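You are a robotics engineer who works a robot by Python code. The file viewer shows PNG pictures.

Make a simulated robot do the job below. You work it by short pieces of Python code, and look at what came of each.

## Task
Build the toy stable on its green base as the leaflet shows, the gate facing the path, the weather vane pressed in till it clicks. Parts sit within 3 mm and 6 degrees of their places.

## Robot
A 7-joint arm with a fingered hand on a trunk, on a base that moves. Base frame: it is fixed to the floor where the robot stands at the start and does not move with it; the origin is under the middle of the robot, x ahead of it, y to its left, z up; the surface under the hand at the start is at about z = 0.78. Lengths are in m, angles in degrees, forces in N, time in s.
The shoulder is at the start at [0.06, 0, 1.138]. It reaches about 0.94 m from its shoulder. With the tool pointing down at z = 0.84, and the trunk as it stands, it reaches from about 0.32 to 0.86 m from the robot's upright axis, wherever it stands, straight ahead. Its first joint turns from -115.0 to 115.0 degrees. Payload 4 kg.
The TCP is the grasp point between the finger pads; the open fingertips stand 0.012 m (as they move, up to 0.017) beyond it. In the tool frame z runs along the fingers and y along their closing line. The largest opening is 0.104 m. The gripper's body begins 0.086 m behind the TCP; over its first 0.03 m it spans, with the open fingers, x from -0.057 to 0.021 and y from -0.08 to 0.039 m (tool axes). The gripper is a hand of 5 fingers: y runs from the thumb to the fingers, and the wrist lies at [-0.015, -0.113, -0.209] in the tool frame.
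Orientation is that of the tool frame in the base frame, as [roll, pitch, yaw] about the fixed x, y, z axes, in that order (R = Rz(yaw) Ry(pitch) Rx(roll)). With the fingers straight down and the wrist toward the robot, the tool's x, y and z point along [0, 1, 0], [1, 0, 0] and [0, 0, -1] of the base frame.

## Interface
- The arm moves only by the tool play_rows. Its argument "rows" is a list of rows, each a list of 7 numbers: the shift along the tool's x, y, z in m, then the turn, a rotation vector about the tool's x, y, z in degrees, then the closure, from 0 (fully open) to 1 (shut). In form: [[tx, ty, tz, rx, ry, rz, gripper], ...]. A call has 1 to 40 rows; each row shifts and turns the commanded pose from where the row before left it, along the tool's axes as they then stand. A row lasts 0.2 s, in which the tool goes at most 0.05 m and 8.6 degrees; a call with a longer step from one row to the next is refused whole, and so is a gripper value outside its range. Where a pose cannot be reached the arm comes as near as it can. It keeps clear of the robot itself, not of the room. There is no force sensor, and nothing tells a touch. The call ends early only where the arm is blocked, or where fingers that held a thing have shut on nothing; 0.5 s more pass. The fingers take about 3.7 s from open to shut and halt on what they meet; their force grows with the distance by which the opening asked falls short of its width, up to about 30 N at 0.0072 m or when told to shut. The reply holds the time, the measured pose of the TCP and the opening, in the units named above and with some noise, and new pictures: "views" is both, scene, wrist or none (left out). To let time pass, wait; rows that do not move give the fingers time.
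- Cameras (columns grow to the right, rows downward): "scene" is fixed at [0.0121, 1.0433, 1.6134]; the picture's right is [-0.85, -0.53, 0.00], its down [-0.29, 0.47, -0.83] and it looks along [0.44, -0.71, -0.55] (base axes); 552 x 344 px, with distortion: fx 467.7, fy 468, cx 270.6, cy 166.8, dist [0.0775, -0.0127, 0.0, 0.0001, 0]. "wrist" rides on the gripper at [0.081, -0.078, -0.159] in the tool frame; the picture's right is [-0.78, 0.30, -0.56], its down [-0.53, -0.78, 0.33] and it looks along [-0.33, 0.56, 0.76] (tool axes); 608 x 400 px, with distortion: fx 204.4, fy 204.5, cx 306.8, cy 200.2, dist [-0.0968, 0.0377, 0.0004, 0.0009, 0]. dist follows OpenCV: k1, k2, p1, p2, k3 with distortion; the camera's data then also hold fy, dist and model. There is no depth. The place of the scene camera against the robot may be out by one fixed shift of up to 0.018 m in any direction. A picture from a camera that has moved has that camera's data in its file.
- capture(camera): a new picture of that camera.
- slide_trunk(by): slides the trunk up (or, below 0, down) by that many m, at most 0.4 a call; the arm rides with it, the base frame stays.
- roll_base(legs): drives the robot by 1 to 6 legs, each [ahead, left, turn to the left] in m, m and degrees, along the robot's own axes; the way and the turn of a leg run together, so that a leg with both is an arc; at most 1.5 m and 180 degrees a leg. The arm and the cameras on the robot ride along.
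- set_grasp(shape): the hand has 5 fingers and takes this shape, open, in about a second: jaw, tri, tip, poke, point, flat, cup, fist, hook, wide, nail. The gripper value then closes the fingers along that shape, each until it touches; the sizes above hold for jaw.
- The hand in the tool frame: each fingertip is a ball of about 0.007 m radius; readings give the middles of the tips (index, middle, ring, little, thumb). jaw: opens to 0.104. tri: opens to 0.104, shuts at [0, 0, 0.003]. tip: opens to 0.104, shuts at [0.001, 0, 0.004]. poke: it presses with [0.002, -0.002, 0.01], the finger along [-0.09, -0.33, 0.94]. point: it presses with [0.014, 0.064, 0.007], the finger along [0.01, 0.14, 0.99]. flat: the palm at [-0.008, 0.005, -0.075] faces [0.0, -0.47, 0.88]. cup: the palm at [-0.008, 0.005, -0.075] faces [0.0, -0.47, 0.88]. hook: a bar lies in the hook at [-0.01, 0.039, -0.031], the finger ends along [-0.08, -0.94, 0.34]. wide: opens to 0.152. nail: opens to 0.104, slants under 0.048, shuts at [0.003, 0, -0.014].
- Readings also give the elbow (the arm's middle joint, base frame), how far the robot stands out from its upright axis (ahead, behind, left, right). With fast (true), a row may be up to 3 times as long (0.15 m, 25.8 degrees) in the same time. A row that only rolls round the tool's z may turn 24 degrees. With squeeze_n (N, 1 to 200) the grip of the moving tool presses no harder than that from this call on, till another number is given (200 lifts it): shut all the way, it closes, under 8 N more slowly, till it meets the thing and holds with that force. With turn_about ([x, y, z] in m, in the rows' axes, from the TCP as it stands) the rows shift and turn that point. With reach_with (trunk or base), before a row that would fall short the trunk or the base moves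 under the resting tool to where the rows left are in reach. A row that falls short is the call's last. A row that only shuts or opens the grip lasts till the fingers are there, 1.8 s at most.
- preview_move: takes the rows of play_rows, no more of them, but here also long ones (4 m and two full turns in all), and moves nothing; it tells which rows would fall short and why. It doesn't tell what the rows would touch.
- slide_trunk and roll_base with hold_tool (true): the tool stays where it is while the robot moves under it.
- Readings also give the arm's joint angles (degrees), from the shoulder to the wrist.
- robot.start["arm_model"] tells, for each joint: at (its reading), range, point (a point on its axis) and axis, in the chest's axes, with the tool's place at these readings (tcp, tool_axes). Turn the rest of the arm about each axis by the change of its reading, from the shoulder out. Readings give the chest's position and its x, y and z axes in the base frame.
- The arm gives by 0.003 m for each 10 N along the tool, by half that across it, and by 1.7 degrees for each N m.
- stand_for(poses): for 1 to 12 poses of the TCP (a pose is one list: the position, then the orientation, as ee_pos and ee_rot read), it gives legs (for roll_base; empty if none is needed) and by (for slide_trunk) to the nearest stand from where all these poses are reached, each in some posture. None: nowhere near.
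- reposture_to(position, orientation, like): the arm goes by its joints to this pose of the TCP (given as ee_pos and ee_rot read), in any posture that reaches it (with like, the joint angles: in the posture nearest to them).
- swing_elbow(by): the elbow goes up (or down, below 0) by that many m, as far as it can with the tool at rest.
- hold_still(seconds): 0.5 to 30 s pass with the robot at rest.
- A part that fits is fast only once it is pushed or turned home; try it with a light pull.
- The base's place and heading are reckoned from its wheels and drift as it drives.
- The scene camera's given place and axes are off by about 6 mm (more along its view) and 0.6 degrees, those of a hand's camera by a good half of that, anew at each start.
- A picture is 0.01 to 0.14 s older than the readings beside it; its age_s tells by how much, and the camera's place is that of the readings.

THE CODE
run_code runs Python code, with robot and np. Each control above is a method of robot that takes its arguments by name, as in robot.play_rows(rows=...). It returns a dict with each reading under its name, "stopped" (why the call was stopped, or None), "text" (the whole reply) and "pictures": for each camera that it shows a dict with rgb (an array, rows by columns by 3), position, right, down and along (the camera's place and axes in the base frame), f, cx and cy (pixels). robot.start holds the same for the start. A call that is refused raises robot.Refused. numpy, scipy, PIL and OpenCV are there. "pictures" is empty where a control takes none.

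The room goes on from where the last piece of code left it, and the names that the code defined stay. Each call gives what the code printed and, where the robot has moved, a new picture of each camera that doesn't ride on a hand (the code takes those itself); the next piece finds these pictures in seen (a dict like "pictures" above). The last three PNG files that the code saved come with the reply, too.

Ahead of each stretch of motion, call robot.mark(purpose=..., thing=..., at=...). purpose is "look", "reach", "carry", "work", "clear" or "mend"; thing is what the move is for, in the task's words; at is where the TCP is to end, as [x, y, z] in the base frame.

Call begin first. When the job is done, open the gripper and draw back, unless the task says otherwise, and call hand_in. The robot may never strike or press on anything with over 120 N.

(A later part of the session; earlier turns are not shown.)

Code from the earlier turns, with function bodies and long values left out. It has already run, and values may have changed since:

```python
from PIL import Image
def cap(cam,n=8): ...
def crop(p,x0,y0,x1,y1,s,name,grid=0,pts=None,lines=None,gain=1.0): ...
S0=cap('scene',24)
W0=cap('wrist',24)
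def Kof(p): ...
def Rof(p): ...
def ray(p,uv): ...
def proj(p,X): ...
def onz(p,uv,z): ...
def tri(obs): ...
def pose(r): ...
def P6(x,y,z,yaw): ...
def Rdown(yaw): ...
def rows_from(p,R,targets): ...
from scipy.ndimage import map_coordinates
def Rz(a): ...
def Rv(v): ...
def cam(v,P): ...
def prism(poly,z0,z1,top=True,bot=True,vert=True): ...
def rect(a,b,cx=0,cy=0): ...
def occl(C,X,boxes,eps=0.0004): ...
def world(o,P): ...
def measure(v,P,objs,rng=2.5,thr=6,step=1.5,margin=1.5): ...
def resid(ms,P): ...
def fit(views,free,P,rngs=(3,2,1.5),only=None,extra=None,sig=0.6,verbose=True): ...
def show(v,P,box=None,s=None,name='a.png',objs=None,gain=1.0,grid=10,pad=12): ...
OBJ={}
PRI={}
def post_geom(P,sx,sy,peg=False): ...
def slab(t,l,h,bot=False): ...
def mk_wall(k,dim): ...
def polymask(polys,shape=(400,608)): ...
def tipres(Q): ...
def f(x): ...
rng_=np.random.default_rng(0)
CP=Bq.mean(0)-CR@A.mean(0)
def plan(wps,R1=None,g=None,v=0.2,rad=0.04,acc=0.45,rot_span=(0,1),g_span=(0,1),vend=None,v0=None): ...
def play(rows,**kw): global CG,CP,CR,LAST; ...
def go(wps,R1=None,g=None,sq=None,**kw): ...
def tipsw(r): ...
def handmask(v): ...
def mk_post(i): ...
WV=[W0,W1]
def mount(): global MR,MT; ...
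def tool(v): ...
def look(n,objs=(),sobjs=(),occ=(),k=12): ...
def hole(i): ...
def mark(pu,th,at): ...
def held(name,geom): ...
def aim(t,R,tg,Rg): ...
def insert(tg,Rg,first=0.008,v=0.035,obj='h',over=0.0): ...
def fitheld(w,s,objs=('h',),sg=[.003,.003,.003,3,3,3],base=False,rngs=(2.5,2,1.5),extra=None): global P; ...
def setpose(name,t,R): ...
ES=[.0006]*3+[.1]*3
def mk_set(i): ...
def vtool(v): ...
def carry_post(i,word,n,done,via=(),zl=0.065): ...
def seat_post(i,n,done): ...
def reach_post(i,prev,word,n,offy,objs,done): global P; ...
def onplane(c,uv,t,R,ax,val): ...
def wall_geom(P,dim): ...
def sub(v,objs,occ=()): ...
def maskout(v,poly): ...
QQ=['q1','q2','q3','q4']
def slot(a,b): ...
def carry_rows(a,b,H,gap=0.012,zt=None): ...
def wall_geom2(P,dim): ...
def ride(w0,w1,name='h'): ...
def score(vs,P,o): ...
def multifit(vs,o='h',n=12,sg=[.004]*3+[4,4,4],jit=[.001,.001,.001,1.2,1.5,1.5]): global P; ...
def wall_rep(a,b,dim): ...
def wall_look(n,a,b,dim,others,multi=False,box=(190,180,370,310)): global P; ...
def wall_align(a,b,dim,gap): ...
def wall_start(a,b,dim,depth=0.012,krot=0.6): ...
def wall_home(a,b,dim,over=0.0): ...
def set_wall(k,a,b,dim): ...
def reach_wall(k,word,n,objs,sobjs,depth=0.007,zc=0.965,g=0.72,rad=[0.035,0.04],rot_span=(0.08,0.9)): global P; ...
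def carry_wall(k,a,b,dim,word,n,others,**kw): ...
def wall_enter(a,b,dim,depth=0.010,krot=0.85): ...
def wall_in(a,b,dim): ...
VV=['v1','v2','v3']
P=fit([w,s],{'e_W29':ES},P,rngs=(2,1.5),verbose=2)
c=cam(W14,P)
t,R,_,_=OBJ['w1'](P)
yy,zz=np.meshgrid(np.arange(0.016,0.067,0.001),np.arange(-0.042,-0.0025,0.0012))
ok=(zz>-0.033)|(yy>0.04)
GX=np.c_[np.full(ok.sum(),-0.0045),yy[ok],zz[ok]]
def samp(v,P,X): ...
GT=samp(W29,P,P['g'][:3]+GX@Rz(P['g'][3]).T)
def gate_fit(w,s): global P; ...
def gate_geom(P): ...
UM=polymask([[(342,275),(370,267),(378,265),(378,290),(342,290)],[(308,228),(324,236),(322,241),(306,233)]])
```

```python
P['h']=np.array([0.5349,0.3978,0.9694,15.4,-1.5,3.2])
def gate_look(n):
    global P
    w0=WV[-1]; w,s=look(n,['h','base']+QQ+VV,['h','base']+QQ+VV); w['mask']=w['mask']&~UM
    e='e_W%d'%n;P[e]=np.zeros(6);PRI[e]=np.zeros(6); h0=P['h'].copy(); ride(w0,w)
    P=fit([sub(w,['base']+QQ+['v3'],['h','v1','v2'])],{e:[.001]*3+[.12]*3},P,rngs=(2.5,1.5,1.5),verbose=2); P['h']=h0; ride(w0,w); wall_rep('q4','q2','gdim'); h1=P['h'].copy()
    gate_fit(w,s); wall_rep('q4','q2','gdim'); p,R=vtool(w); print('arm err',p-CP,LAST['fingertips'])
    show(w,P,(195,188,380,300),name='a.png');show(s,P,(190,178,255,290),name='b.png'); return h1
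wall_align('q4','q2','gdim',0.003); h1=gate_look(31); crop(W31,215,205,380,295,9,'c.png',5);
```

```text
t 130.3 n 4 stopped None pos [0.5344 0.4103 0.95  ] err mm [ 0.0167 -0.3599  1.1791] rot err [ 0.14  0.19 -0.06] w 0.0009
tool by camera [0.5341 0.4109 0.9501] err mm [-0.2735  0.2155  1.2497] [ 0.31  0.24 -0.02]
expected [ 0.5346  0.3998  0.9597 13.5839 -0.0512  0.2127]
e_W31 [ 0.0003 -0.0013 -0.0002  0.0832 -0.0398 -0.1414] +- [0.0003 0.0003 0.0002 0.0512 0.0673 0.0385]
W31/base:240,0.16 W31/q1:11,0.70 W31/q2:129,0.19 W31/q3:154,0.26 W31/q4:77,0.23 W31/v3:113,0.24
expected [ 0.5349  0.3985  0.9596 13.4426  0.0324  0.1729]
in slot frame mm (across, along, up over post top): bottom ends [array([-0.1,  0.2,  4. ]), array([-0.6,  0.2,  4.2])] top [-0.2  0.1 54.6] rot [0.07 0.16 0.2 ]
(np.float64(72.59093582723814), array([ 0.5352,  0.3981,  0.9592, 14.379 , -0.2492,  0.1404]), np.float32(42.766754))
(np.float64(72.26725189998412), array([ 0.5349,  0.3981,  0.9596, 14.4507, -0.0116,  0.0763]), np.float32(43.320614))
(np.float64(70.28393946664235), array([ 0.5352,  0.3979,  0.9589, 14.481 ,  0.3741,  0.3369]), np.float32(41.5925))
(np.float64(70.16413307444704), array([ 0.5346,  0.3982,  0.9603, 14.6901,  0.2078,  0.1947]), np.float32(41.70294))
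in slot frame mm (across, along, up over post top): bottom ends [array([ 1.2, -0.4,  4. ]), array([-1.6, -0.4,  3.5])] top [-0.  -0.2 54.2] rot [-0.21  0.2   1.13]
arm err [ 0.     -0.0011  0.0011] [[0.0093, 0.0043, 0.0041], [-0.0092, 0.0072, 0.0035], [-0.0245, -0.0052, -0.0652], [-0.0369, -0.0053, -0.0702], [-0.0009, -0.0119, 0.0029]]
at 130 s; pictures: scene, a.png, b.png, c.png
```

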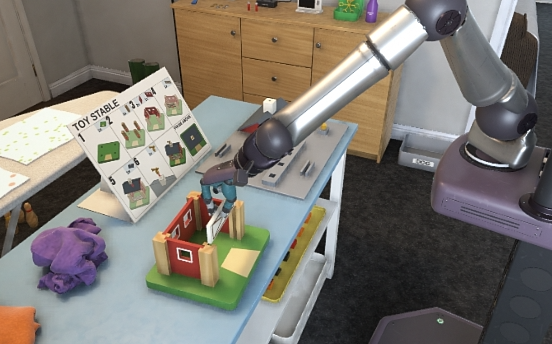

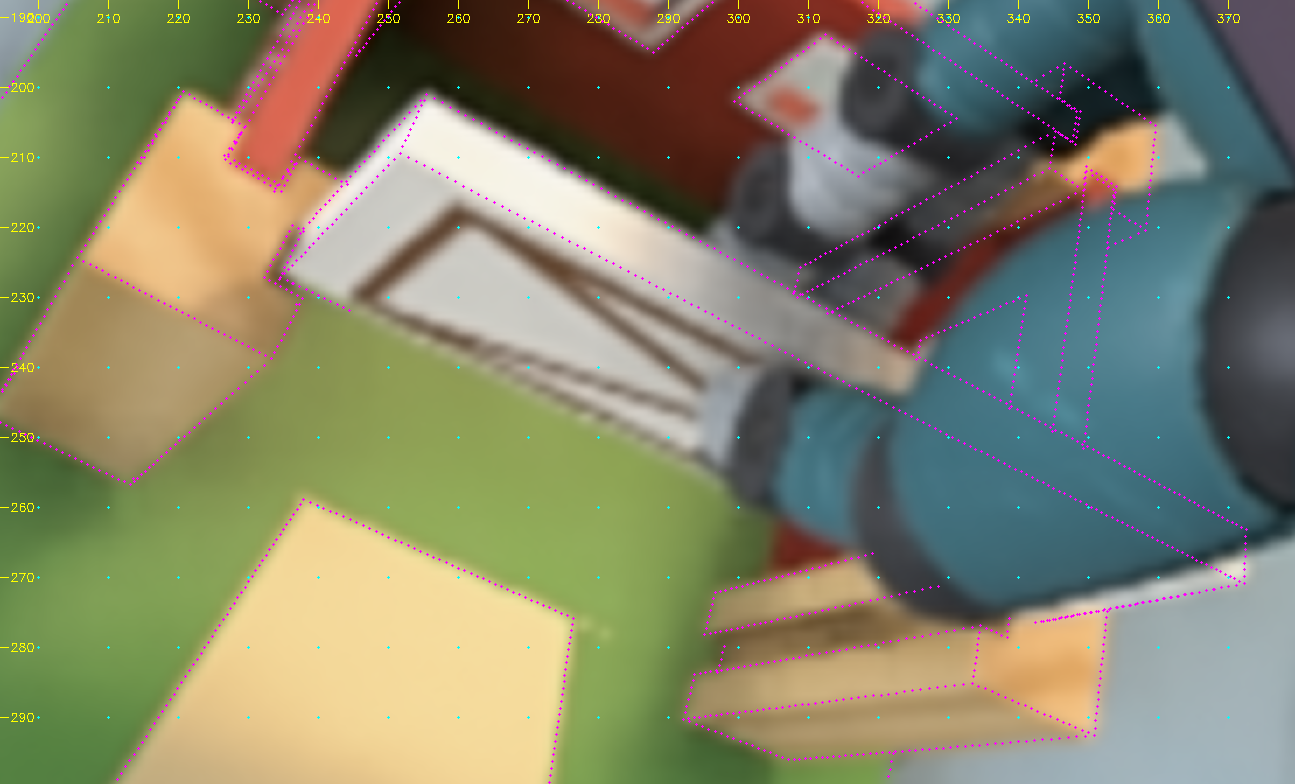

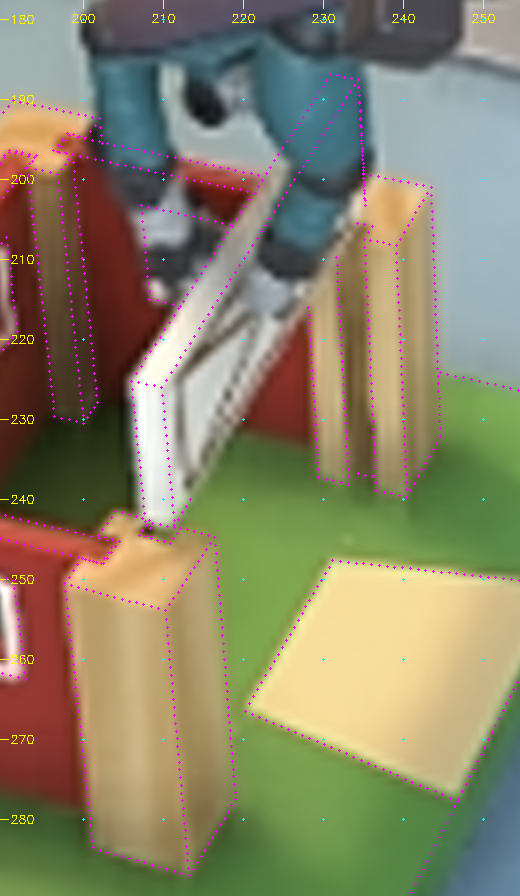

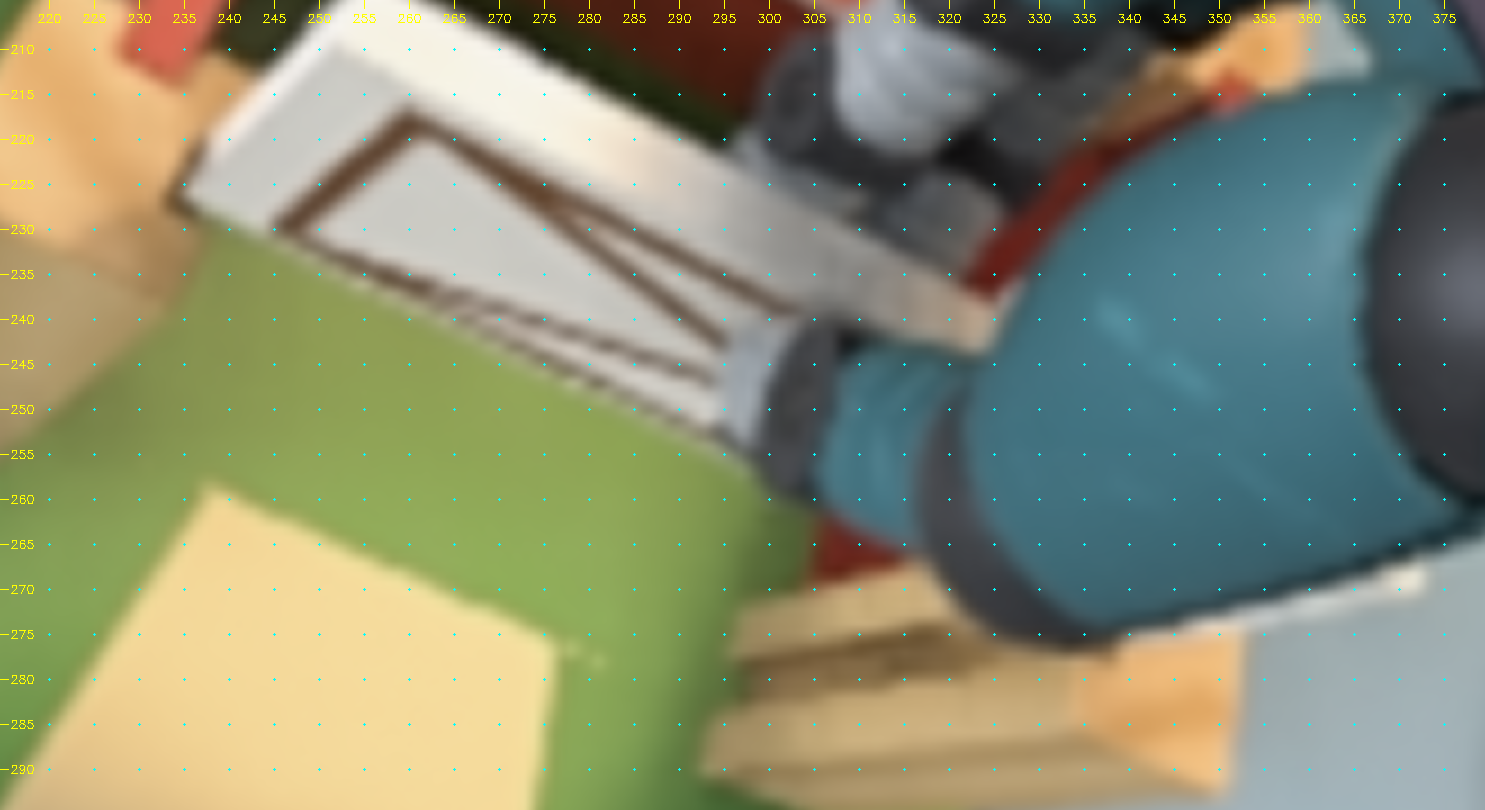

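```python
wall_start('q4','q2','gdim',depth=0.010,krot=1.0); h1=gate_look(32); crop(W32,215,205,380,295,9,'c.png',5);
```

```text
t 131.8 n 5 stopped None pos [0.5355 0.4103 0.9359] err mm [ 0.8755 -0.6472  0.7317] rot err [0.36 0.01 0.06] w 0.0009
tool by camera [0.5364 0.4107 0.9356] err mm [ 1.7549 -0.1994  0.4585] [0.3  0.03 0.05]
expected [ 0.5369  0.3993  0.9449 13.4565 -0.0957 -0.1608]
e_W32 [-0.0017 -0.0011 -0.0001  0.1546 -0.1743 -0.0615] +- [0.0003 0.0003 0.0002 0.0486 0.0689 0.038 ]
W32/base:246,0.18 W32/q1:4,0.55 W32/q2:145,0.26 W32/q3:165,0.24 W32/q4:78,0.17 W32/v3:114,0.26
expected [ 0.5356  0.3985  0.9449 13.3946  0.0586 -0.3351]
in slot frame mm (across, along, up over post top): bottom ends [array([  1. ,   0. , -10.6]), array([  0.6,   0. , -10.6])] top [ 0.5  0.  39.9] rot [-0.02 -0.34  0.15]
(np.float64(63.40073777749703), array([ 0.5362,  0.3986,  0.9441, 13.0132, -0.5724,  0.2048]), np.float32(62.952072))
(np.float64(61.146981055466014), array([ 0.5357,  0.3985,  0.9449, 13.2928,  0.088 , -0.0816]), np.float32(60.35285))
(np.float64(58.78084545879793), array([ 0.5353,  0.3983,  0.9453, 13.5234,  0.916 ,  0.1435]), np.float32(57.898285))
(np.float64(54.99268656090317), array([ 0.5354,  0.3982,  0.9452, 13.7396,  1.5781,  1.0107]), np.float32(59.94422))
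in slot frame mm (across, along, up over post top): bottom ends [array([  0.5,  -0.5, -10.7]), array([  1.1,  -0.5, -12. ])] top [ 1.1 -0.1 39.2] rot [-0.51  0.33 -0.23]
arm err [ 0.0005 -0.001   0.0005] [[0.0093, 0.0043, 0.0041], [-0.0092, 0.0072, 0.0035], [-0.0245, -0.0052, -0.0652], [-0.0369, -0.0053, -0.0702], [-0.0009, -0.0119, 0.0029]]
at 132 s; pictures: scene, a.png, b.png, c.png
```

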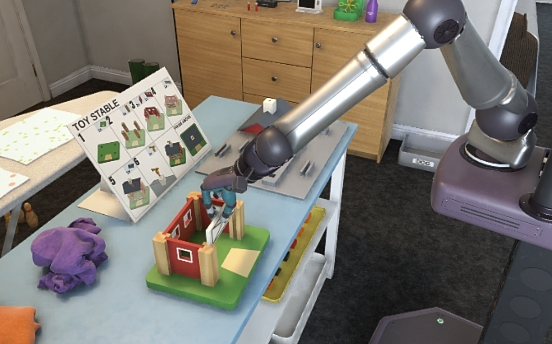

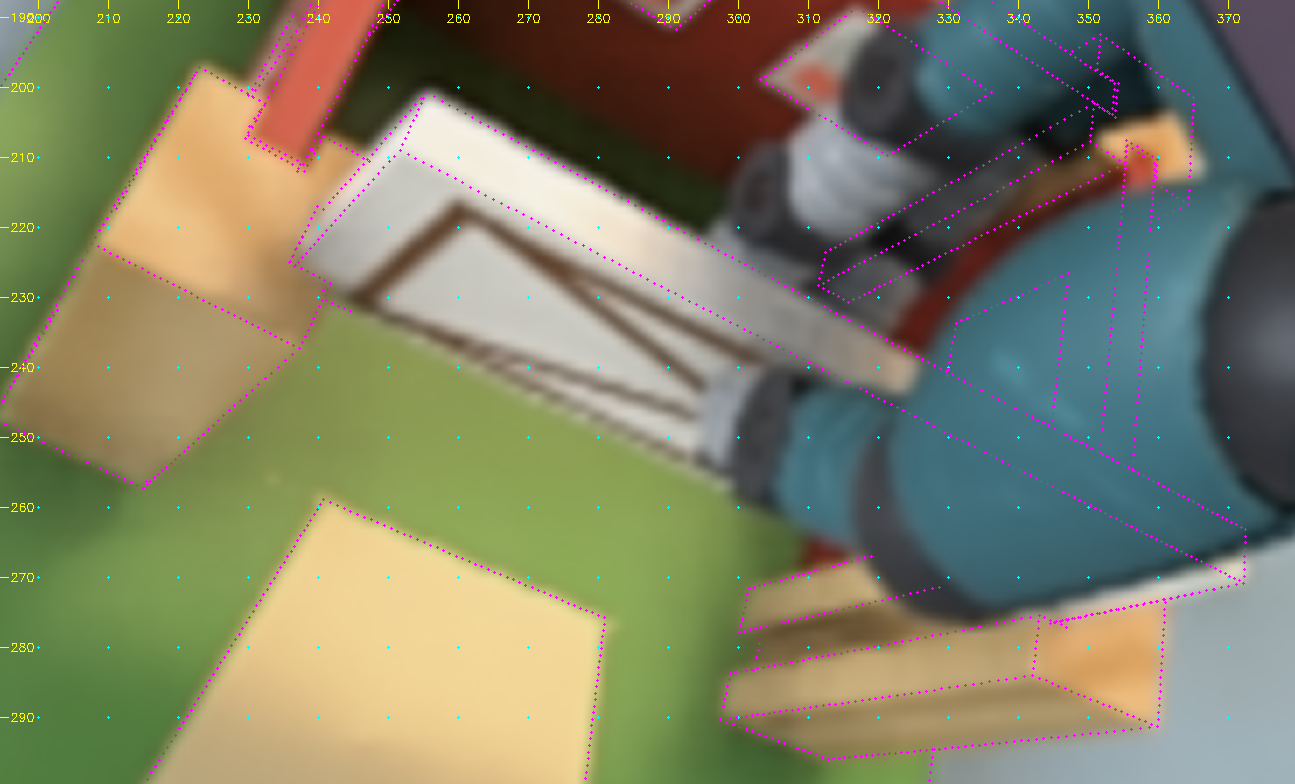

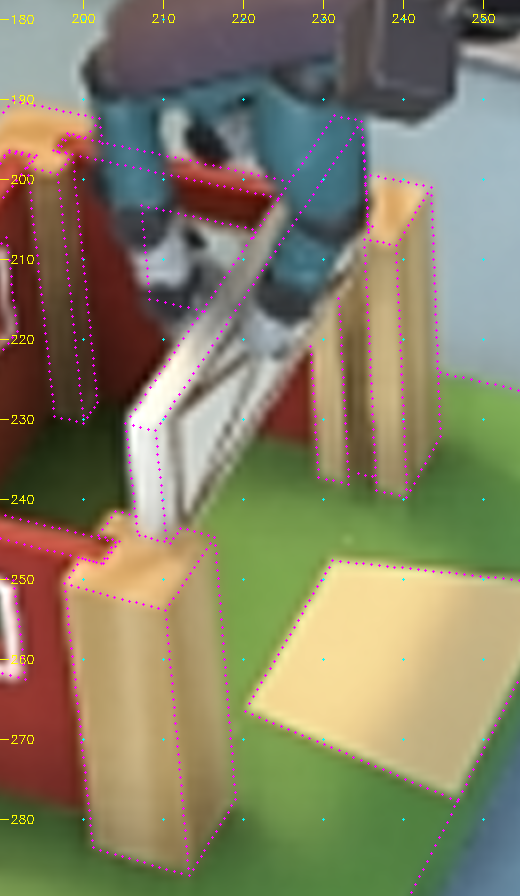

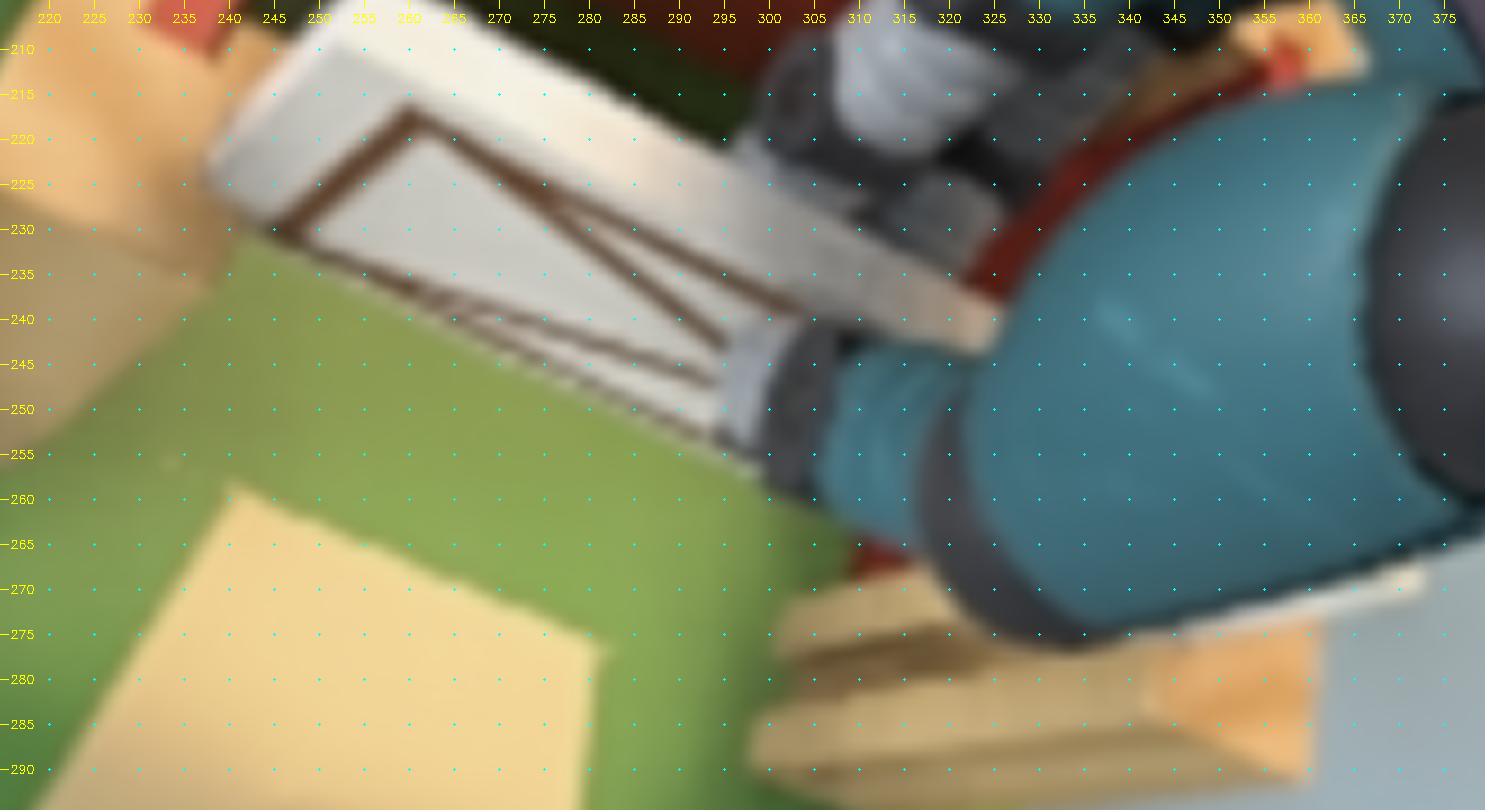

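```python
P['h']=h1.copy(); wall_home('q4','q2','gdim',over=0.0003); h1=gate_look(33)
```

```text
t 134.4 n 11 stopped None pos [0.534  0.4098 0.8471] err mm [-0.1167 -0.9871  1.6349] rot err [0.2  0.34 0.12] w 0.0015
tool by camera [0.5341 0.4106 0.8475] err mm [-0.0438 -0.2126  2.0207] [0.23 0.15 0.19]
expected [ 0.5347  0.3992  0.8568 13.4581 -0.2253  0.2834]
e_W33 [-0.0001 -0.001  -0.0017  0.1532 -0.2676 -0.0949] +- [0.0001 0.0001 0.0001 0.0328 0.0366 0.0266]
W33/base:234,0.23 W33/q1:21,0.50 W33/q2:259,0.31 W33/q3:227,0.30 W33/q4:91,0.24 W33/v3:208,0.20
expected [ 0.5352  0.3984  0.8553 13.3631 -0.0718  0.016 ]
in slot frame mm (across, along, up over post top): bottom ends [array([   0.2,   -0.1, -100.1]), array([  -0.1,   -0.1, -100.2])] top [  0.   -0.  -49.7] rot [-0.07  0.03  0.12]
(np.float64(-141.40973507517907), array([ 0.5354,  0.3973,  0.855 , 13.0153,  0.2855,  0.2824]), np.float32(337.31775))
(np.float64(-143.23153124967524), array([ 0.5352,  0.3979,  0.8554, 13.2545,  0.0083, -0.1907]), np.float32(342.1388))
(np.float64(-144.45781800660146), array([ 0.5354,  0.3974,  0.8547, 12.8837, -0.2061, -1.3039]), np.float32(338.34082))
(np.float64(-144.7126350220915), array([ 0.5348,  0.3978,  0.8565, 13.3584, -0.2615, -0.7505]), np.float32(337.57675))
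in slot frame mm (across, along, up over post top): bottom ends [array([  -0.5,   -0.8, -100.9]), array([   0.1,   -0.8, -100.1])] top [  0.   -1.1 -50. ] rot [ 0.34  0.21 -0.23]
arm err [ 0.0005 -0.001   0.0006] [[0.0076, 0.0055, 0.0037], [-0.0092, 0.0072, 0.0035], [-0.0245, -0.0052, -0.0652], [-0.0369, -0.0053, -0.0702], [-0.0009, -0.0119, 0.0029]]
at 134 s; pictures: scene, a.png, b.png
```

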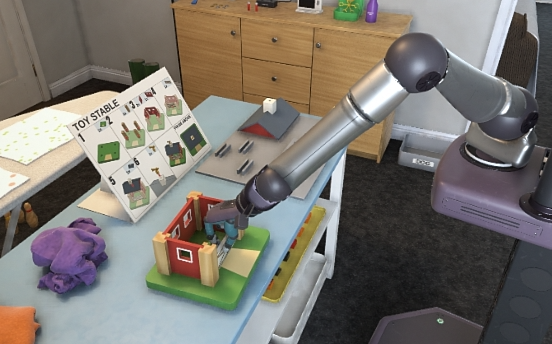

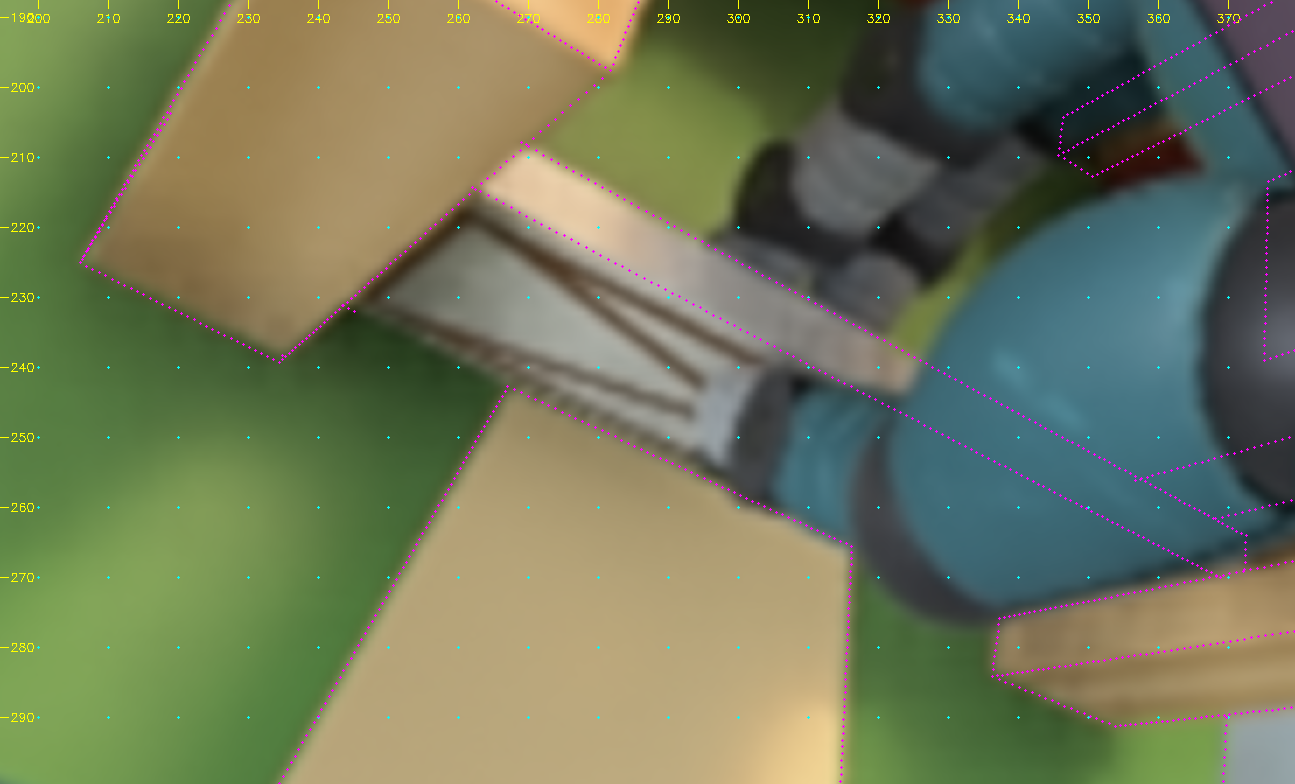

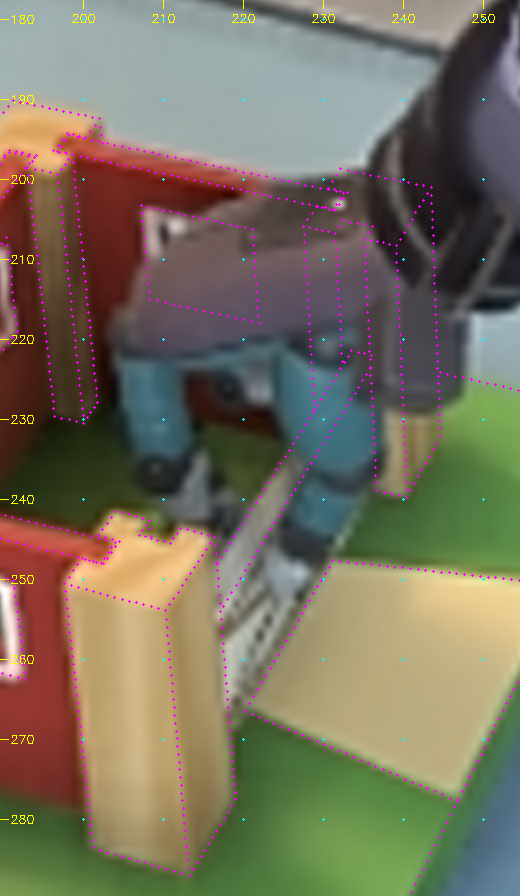

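```python
crop(S24,230,90,310,145,16,'a.png',5);crop(W0,270,100,360,190,12,'b.png',5);crop(W29,380,135,480,235,11,'c.png',5);
```

```text
at 134 s; pictures: a.png, b.png, c.png
```

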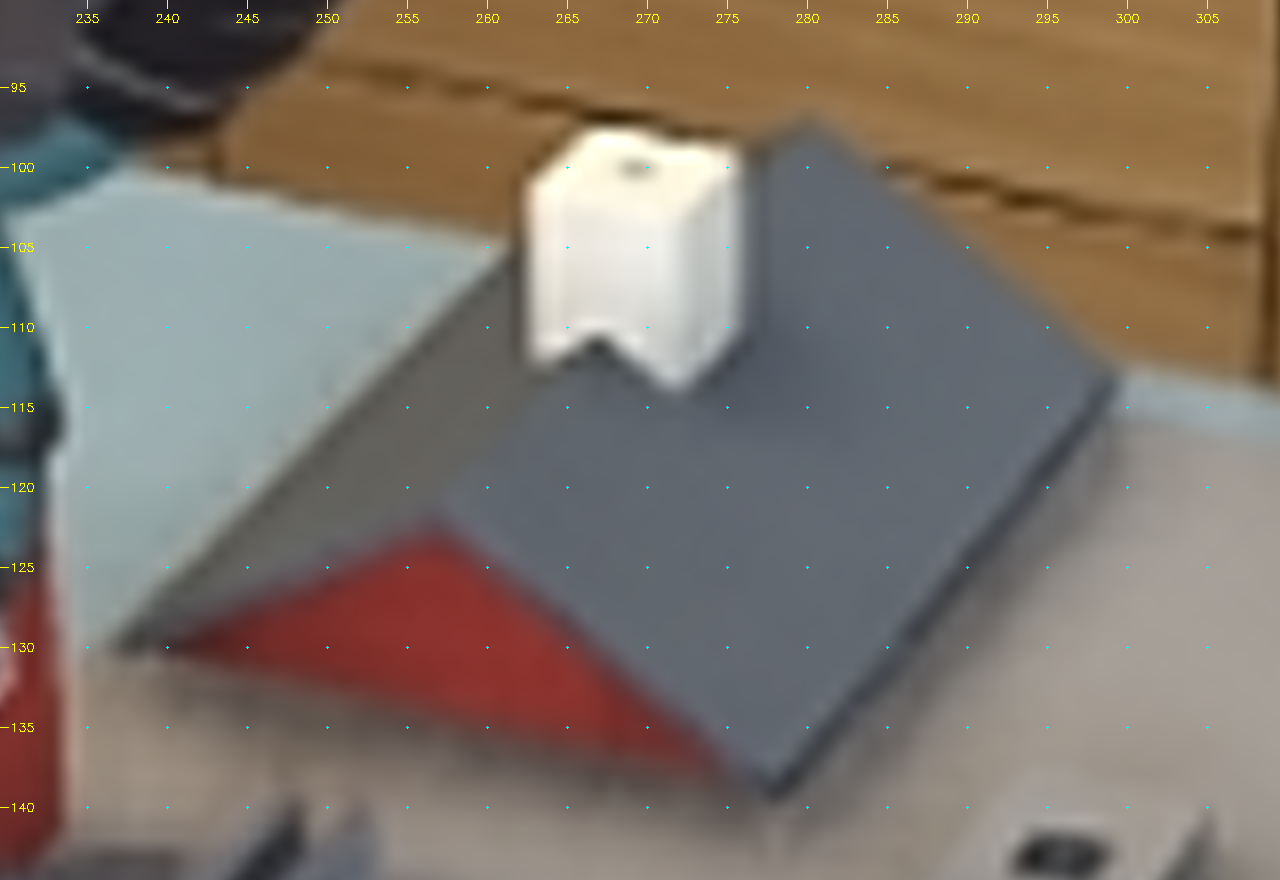

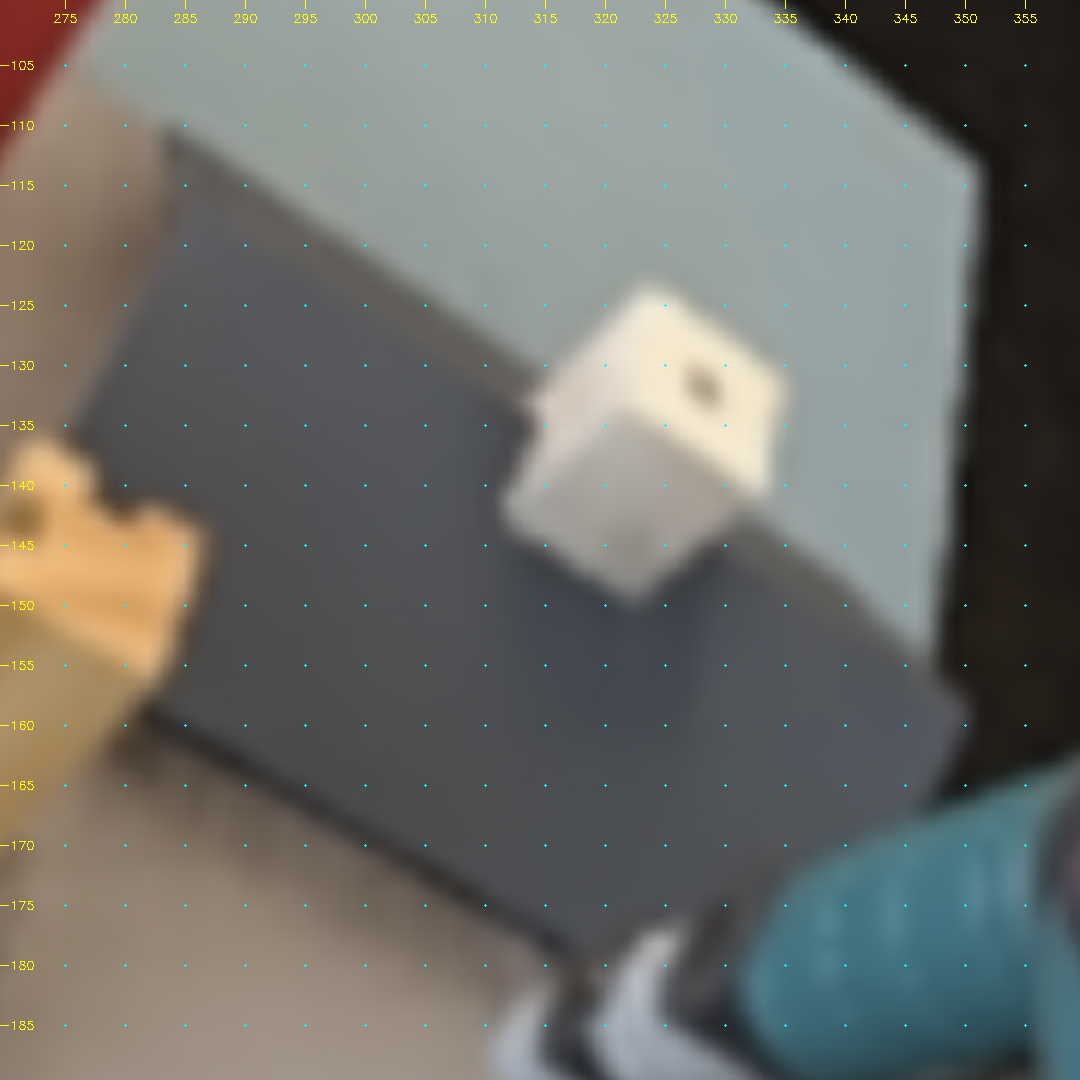

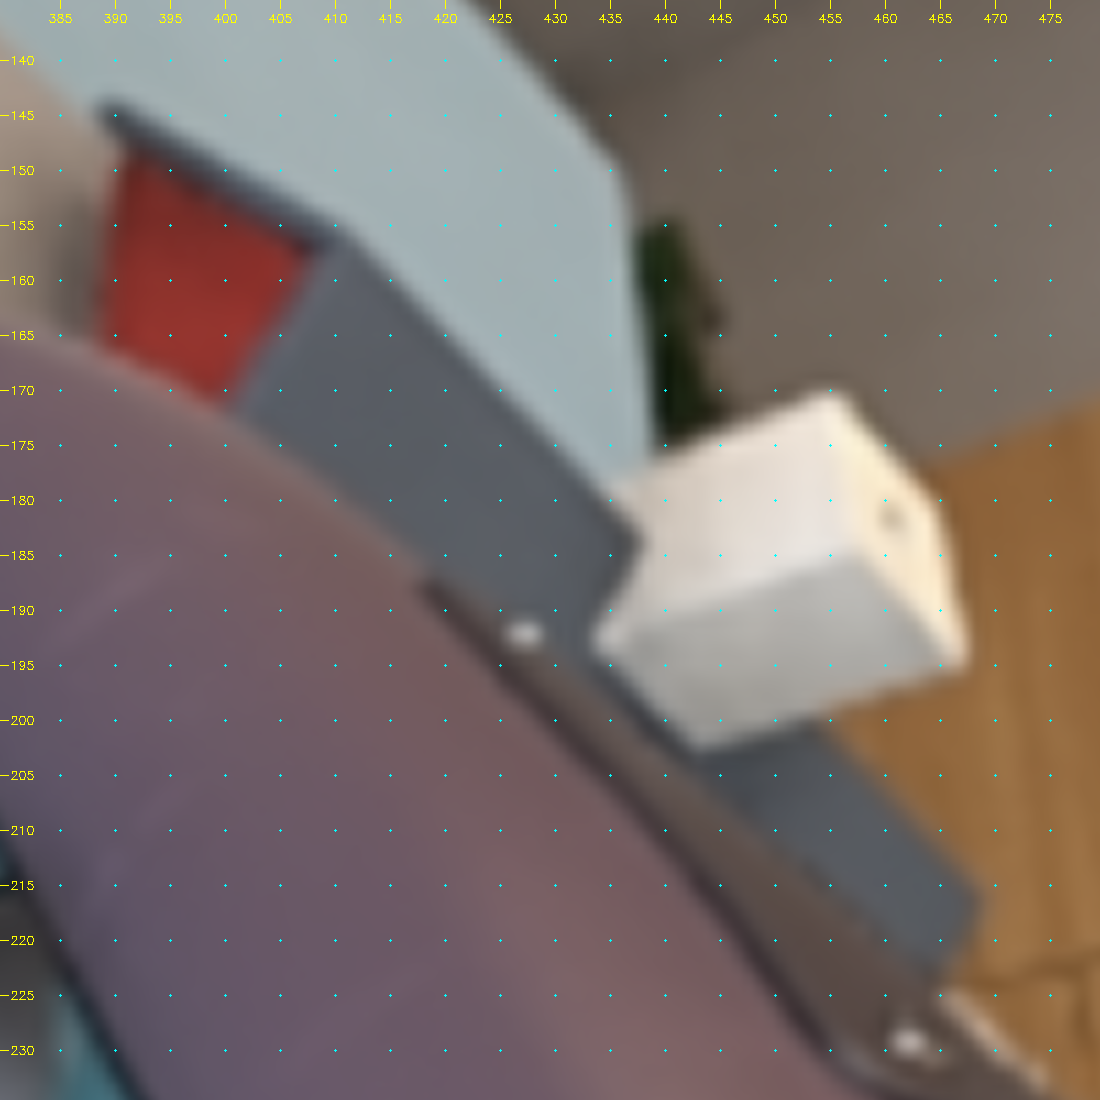

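```python
cs,c0,c29=cam(S24,P),cam(W0,P),cam(W29,P)
X0,e=tri([(cs,(269.2,100)),(c0,(328.2,131.7)),(c29,(460.6,181.5))]);print(X0,e)
for k,o in {'ridgeL':[(cs,(256.7,120.5)),(c0,(285,116)),(c29,(410.5,155))],'ridgeR':[(cs,(280.3,96.5)),(c0,(350.7,159)),(c29,(469.3,216.5))],'eave far L':[(cs,(236.5,129.5)),(c0,(283,110)),(c29,(389,143.3))],
 'cup nl':[(cs,(272,102.5)),(c0,(322,133.5)),(c29,(457,184.5))],'cup nl bottom':[(cs,(272,114.2)),(c0,(311,142.3)),(c29,(433,193))],'cup fl':[(cs,(262.5,101)),(c0,(323.7,123)),(c29,(455.3,169.7))],'gable far':[(cs,(240.5,130)),(c29,(391,148))]}.items():
    X,e=tri(o); print(k,Rz(8.5).T@(X-X0),e)
print(onplane(cs,[(278,138.3),(278,139.7),(275,138),(260,134.5),(250,132.3),(256.8,122.3)],X0,Rz(8.5),1,0.1))
```

```text
[ 0.8076 -0.2386  0.8869] [array([-0.3,  0.2]), array([-0.1, -0.3]), array([0.7, 0.7])]
ridgeL [-0.0007  0.1049 -0.0316] [array([0. , 0.7]), array([ 0.2, -0.6]), array([0.9, 0.2])]
ridgeR [ 0.0007 -0.1068 -0.0319] [array([-0.1,  0. ]), array([-0.1,  0.1]), array([0.3, 0. ])]
eave far L [ 0.0776  0.105  -0.0825] [array([0.1, 0.4]), array([ 0.2, -0.3]), array([ 0.4, -0. ])]
cup nl [-0.0174  0.0146 -0.001 ] [array([-0.1,  0.5]), array([ 0.2, -0.3]), array([0.9, 0.4])]
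cup nl bottom [-0.0191  0.0182 -0.0425] [array([-0.1,  0.1]), array([-0.1,  0.1]), array([0.4, 0.1])]
cup fl [0.0175 0.017  0.0005] [array([-0.1,  0.2]), array([ 0. , -0.1]), array([0.3, 0.2])]
gable far [ 0.0643  0.1009 -0.0814] [array([ 0. , -0.2]), array([-0.3,  0.1])]
[[-0.077   0.1    -0.0831]
 [-0.0771  0.1    -0.0885]
 [-0.066   0.1    -0.0845]
 [-0.0099  0.1    -0.0836]
 [ 0.0282  0.1    -0.0835]
 [ 0.0015  0.1    -0.0387]]
at 134 s; pictures: none, as the robot has not moved
```

```python
P['rdim']=np.array([0.0175,0.032,0.105,0.078,0.082,0.100,0.0835])
def roof_geom(P):
    a,zr,L,W,ze,Lg,zb=P['rdim']; sl=(ze-zr)/W; zc=zr+a*sl
    E=prism(rect(a,a),-zc,0,bot=False)
    for s in(-1,1):
        E+=[[(s*a,-a,-zc),(s*a,a,-zc)],[(s*W,-L,-ze),(s*W,L,-ze)],[(0,s*a,-zr),(0,s*L,-zr)],[(-0.055,s*Lg,-zb),(0.055,s*Lg,-zb)]]
        for u in(-1,1): E+=[[(0,s*a,-zr),(u*a,s*a,-zc)],[(0,s*L,-zr),(u*W,s*L,-ze)]]
    B=[((-a,-a,-zc),(a,a,0))]
    for x in np.linspace(0.003,W,14): B.append(((-x,-Lg,-zb),(x,Lg,-zr-x*sl)))
    return E,B
held('roof',roof_geom); P['roof']=np.r_[X0,8.5,0,0]
rv=[sub(S24,['roof']),sub(W0,['roof'],['p4']),sub(W29,['roof']),sub(W11,['roof'],['p4']),sub(W20,['roof']),sub(W24,['roof'])]
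P=fit(rv,dict(roof=[.003,.003,.003,4,0,0],rdim=.002),P,rngs=(2,1.5,1.5))
Image.fromarray(np.vstack([np.hstack([show(rv[0],P,(230,85,310,145),8,None),show(rv[1],P,(270,105,350,165),8,None)]),np.hstack([show(rv[4],P,(280,280,440,400),4,None),show(rv[2],P,(350,125,510,245),4,None)])])).save('a.png')
```

```text
roof [ 0.8073 -0.2396  0.8866  8.613   0.      0.    ] +- [0.0001 0.0002 0.0002 0.1013]
rdim [0.0179 0.0314 0.1058 0.0781 0.081  0.097  0.0853] +- [0.0001 0.0003 0.0002 0.0002 0.0003 0.0005 0.0006]
S24/roof:157,0.19 W0/roof:177,0.23 W29/roof:155,0.31 W11/roof:108,0.20 W20/roof:153,0.23 W24/roof:211,0.21
at 134 s; pictures: a.png
```

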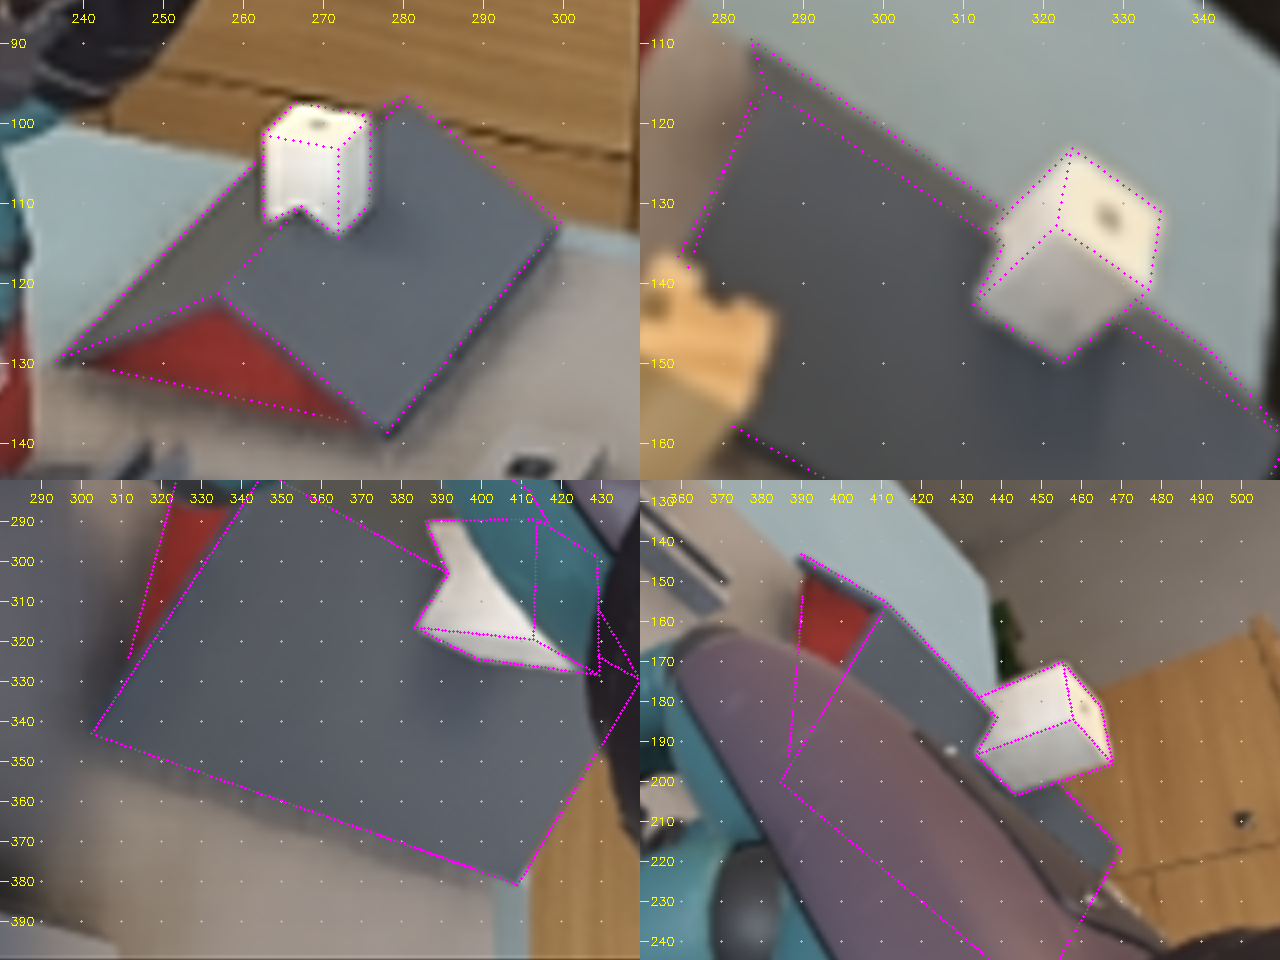

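```python
set_wall('v4','q4','q2','gdim')
mark('clear','gate',CP+[0,0,0.09]); play([[0,0,0,0,0,0,0.75]])
tgt=P['roof'][:3]+Rz(8.6)@[0.001,0.0005,-0.017]-[0.0005,0,0]
mark('reach','roof',tgt)
rows,tg=plan([np.r_[CP[:2],0.98],np.r_[tgt[:2],0.955],tgt],Rdown(8.5),0.46,rad=[0.04,0.04],v=0.24,acc=0.3,rot_span=(0.15,0.9),g_span=(0.3,0.7))
pv=robot.preview_move(rows=rows)['text']; print(pv); assert pv.startswith('every')
play(rows)
w,s=look(34,['roof','tray'],QQ+VV+['v4','base','roof'])
P['e_W34']=np.zeros(6);PRI['e_W34']=np.zeros(6)
P=fit([w,s],{'e_W34':ES},P,rngs=(2,1.5),verbose=2); p,R=vtool(w); d=R.T@(P['roof'][:3]-p); print('in tool',d,'arm err',p-CP,LAST['fingertips'],LAST['joint angles'])
show(w,P,(150,130,420,360),name='a.png',objs=['roof']);show(s,P,(140,180,280,315),name='b.png');crop(w,275,190,350,275,12,'c.png',5);
```

```text
t 136.1 n 1 stopped None pos [0.5352 0.4105 0.8455] err mm [ 1.0833 -0.2871  0.0349] rot err [0.2  0.34 0.12] w 0.0271
every row is in reach
fingertips at the last pose, as now bent (base frame): [[0.826, -0.229, 0.865], [0.829, -0.245, 0.865], [0.805, -0.265, 0.925], [0.805, -0.277, 0.931], [0.787, -0.243, 0.866]]
t 141.2 n 23 stopped None pos [ 0.8099 -0.2413  0.8677] err mm [ 2.1713 -2.3232 -1.906 ] rot err [ 0.21 -0.07 -0.  ] w 0.0544
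tool by camera [ 0.809  -0.2403  0.8681] err mm [ 1.229  -1.3168 -1.5477] [0.12 0.05 0.22]
e_W34 [ 0.0007  0.001   0.001  -0.0216  0.0312  0.0662] +- [0.0002 0.0003 0.0002 0.0616 0.0637 0.0629]
W34/roof:343,0.21 W34/tray:9,0.87 S34/q1:76,0.16 S34/q2:95,0.22 S34/q3:90,0.14 S34/q4:98,0.12 S34/v1:71,0.10 S34/v2:81,0.25 S34/v3:106,0.11 S34/v4:46,0.22 S34/base:164,0.17 S34/roof:127,0.22
in tool [-0.     -0.0024 -0.0176] arm err [ 0.0019 -0.0002 -0.0006] [[0.008, 0.0335, 0.0037], [-0.0085, 0.0355, 0.004], [-0.0245, -0.0067, -0.0561], [-0.0375, -0.0082, -0.0618], [-0.0005, -0.035, 0.0037]] [31.2, 87.9, 50.7, 21.2, -32.6, 45.3, -32.9]
at 141 s; pictures: scene, a.png, b.png, c.png
```

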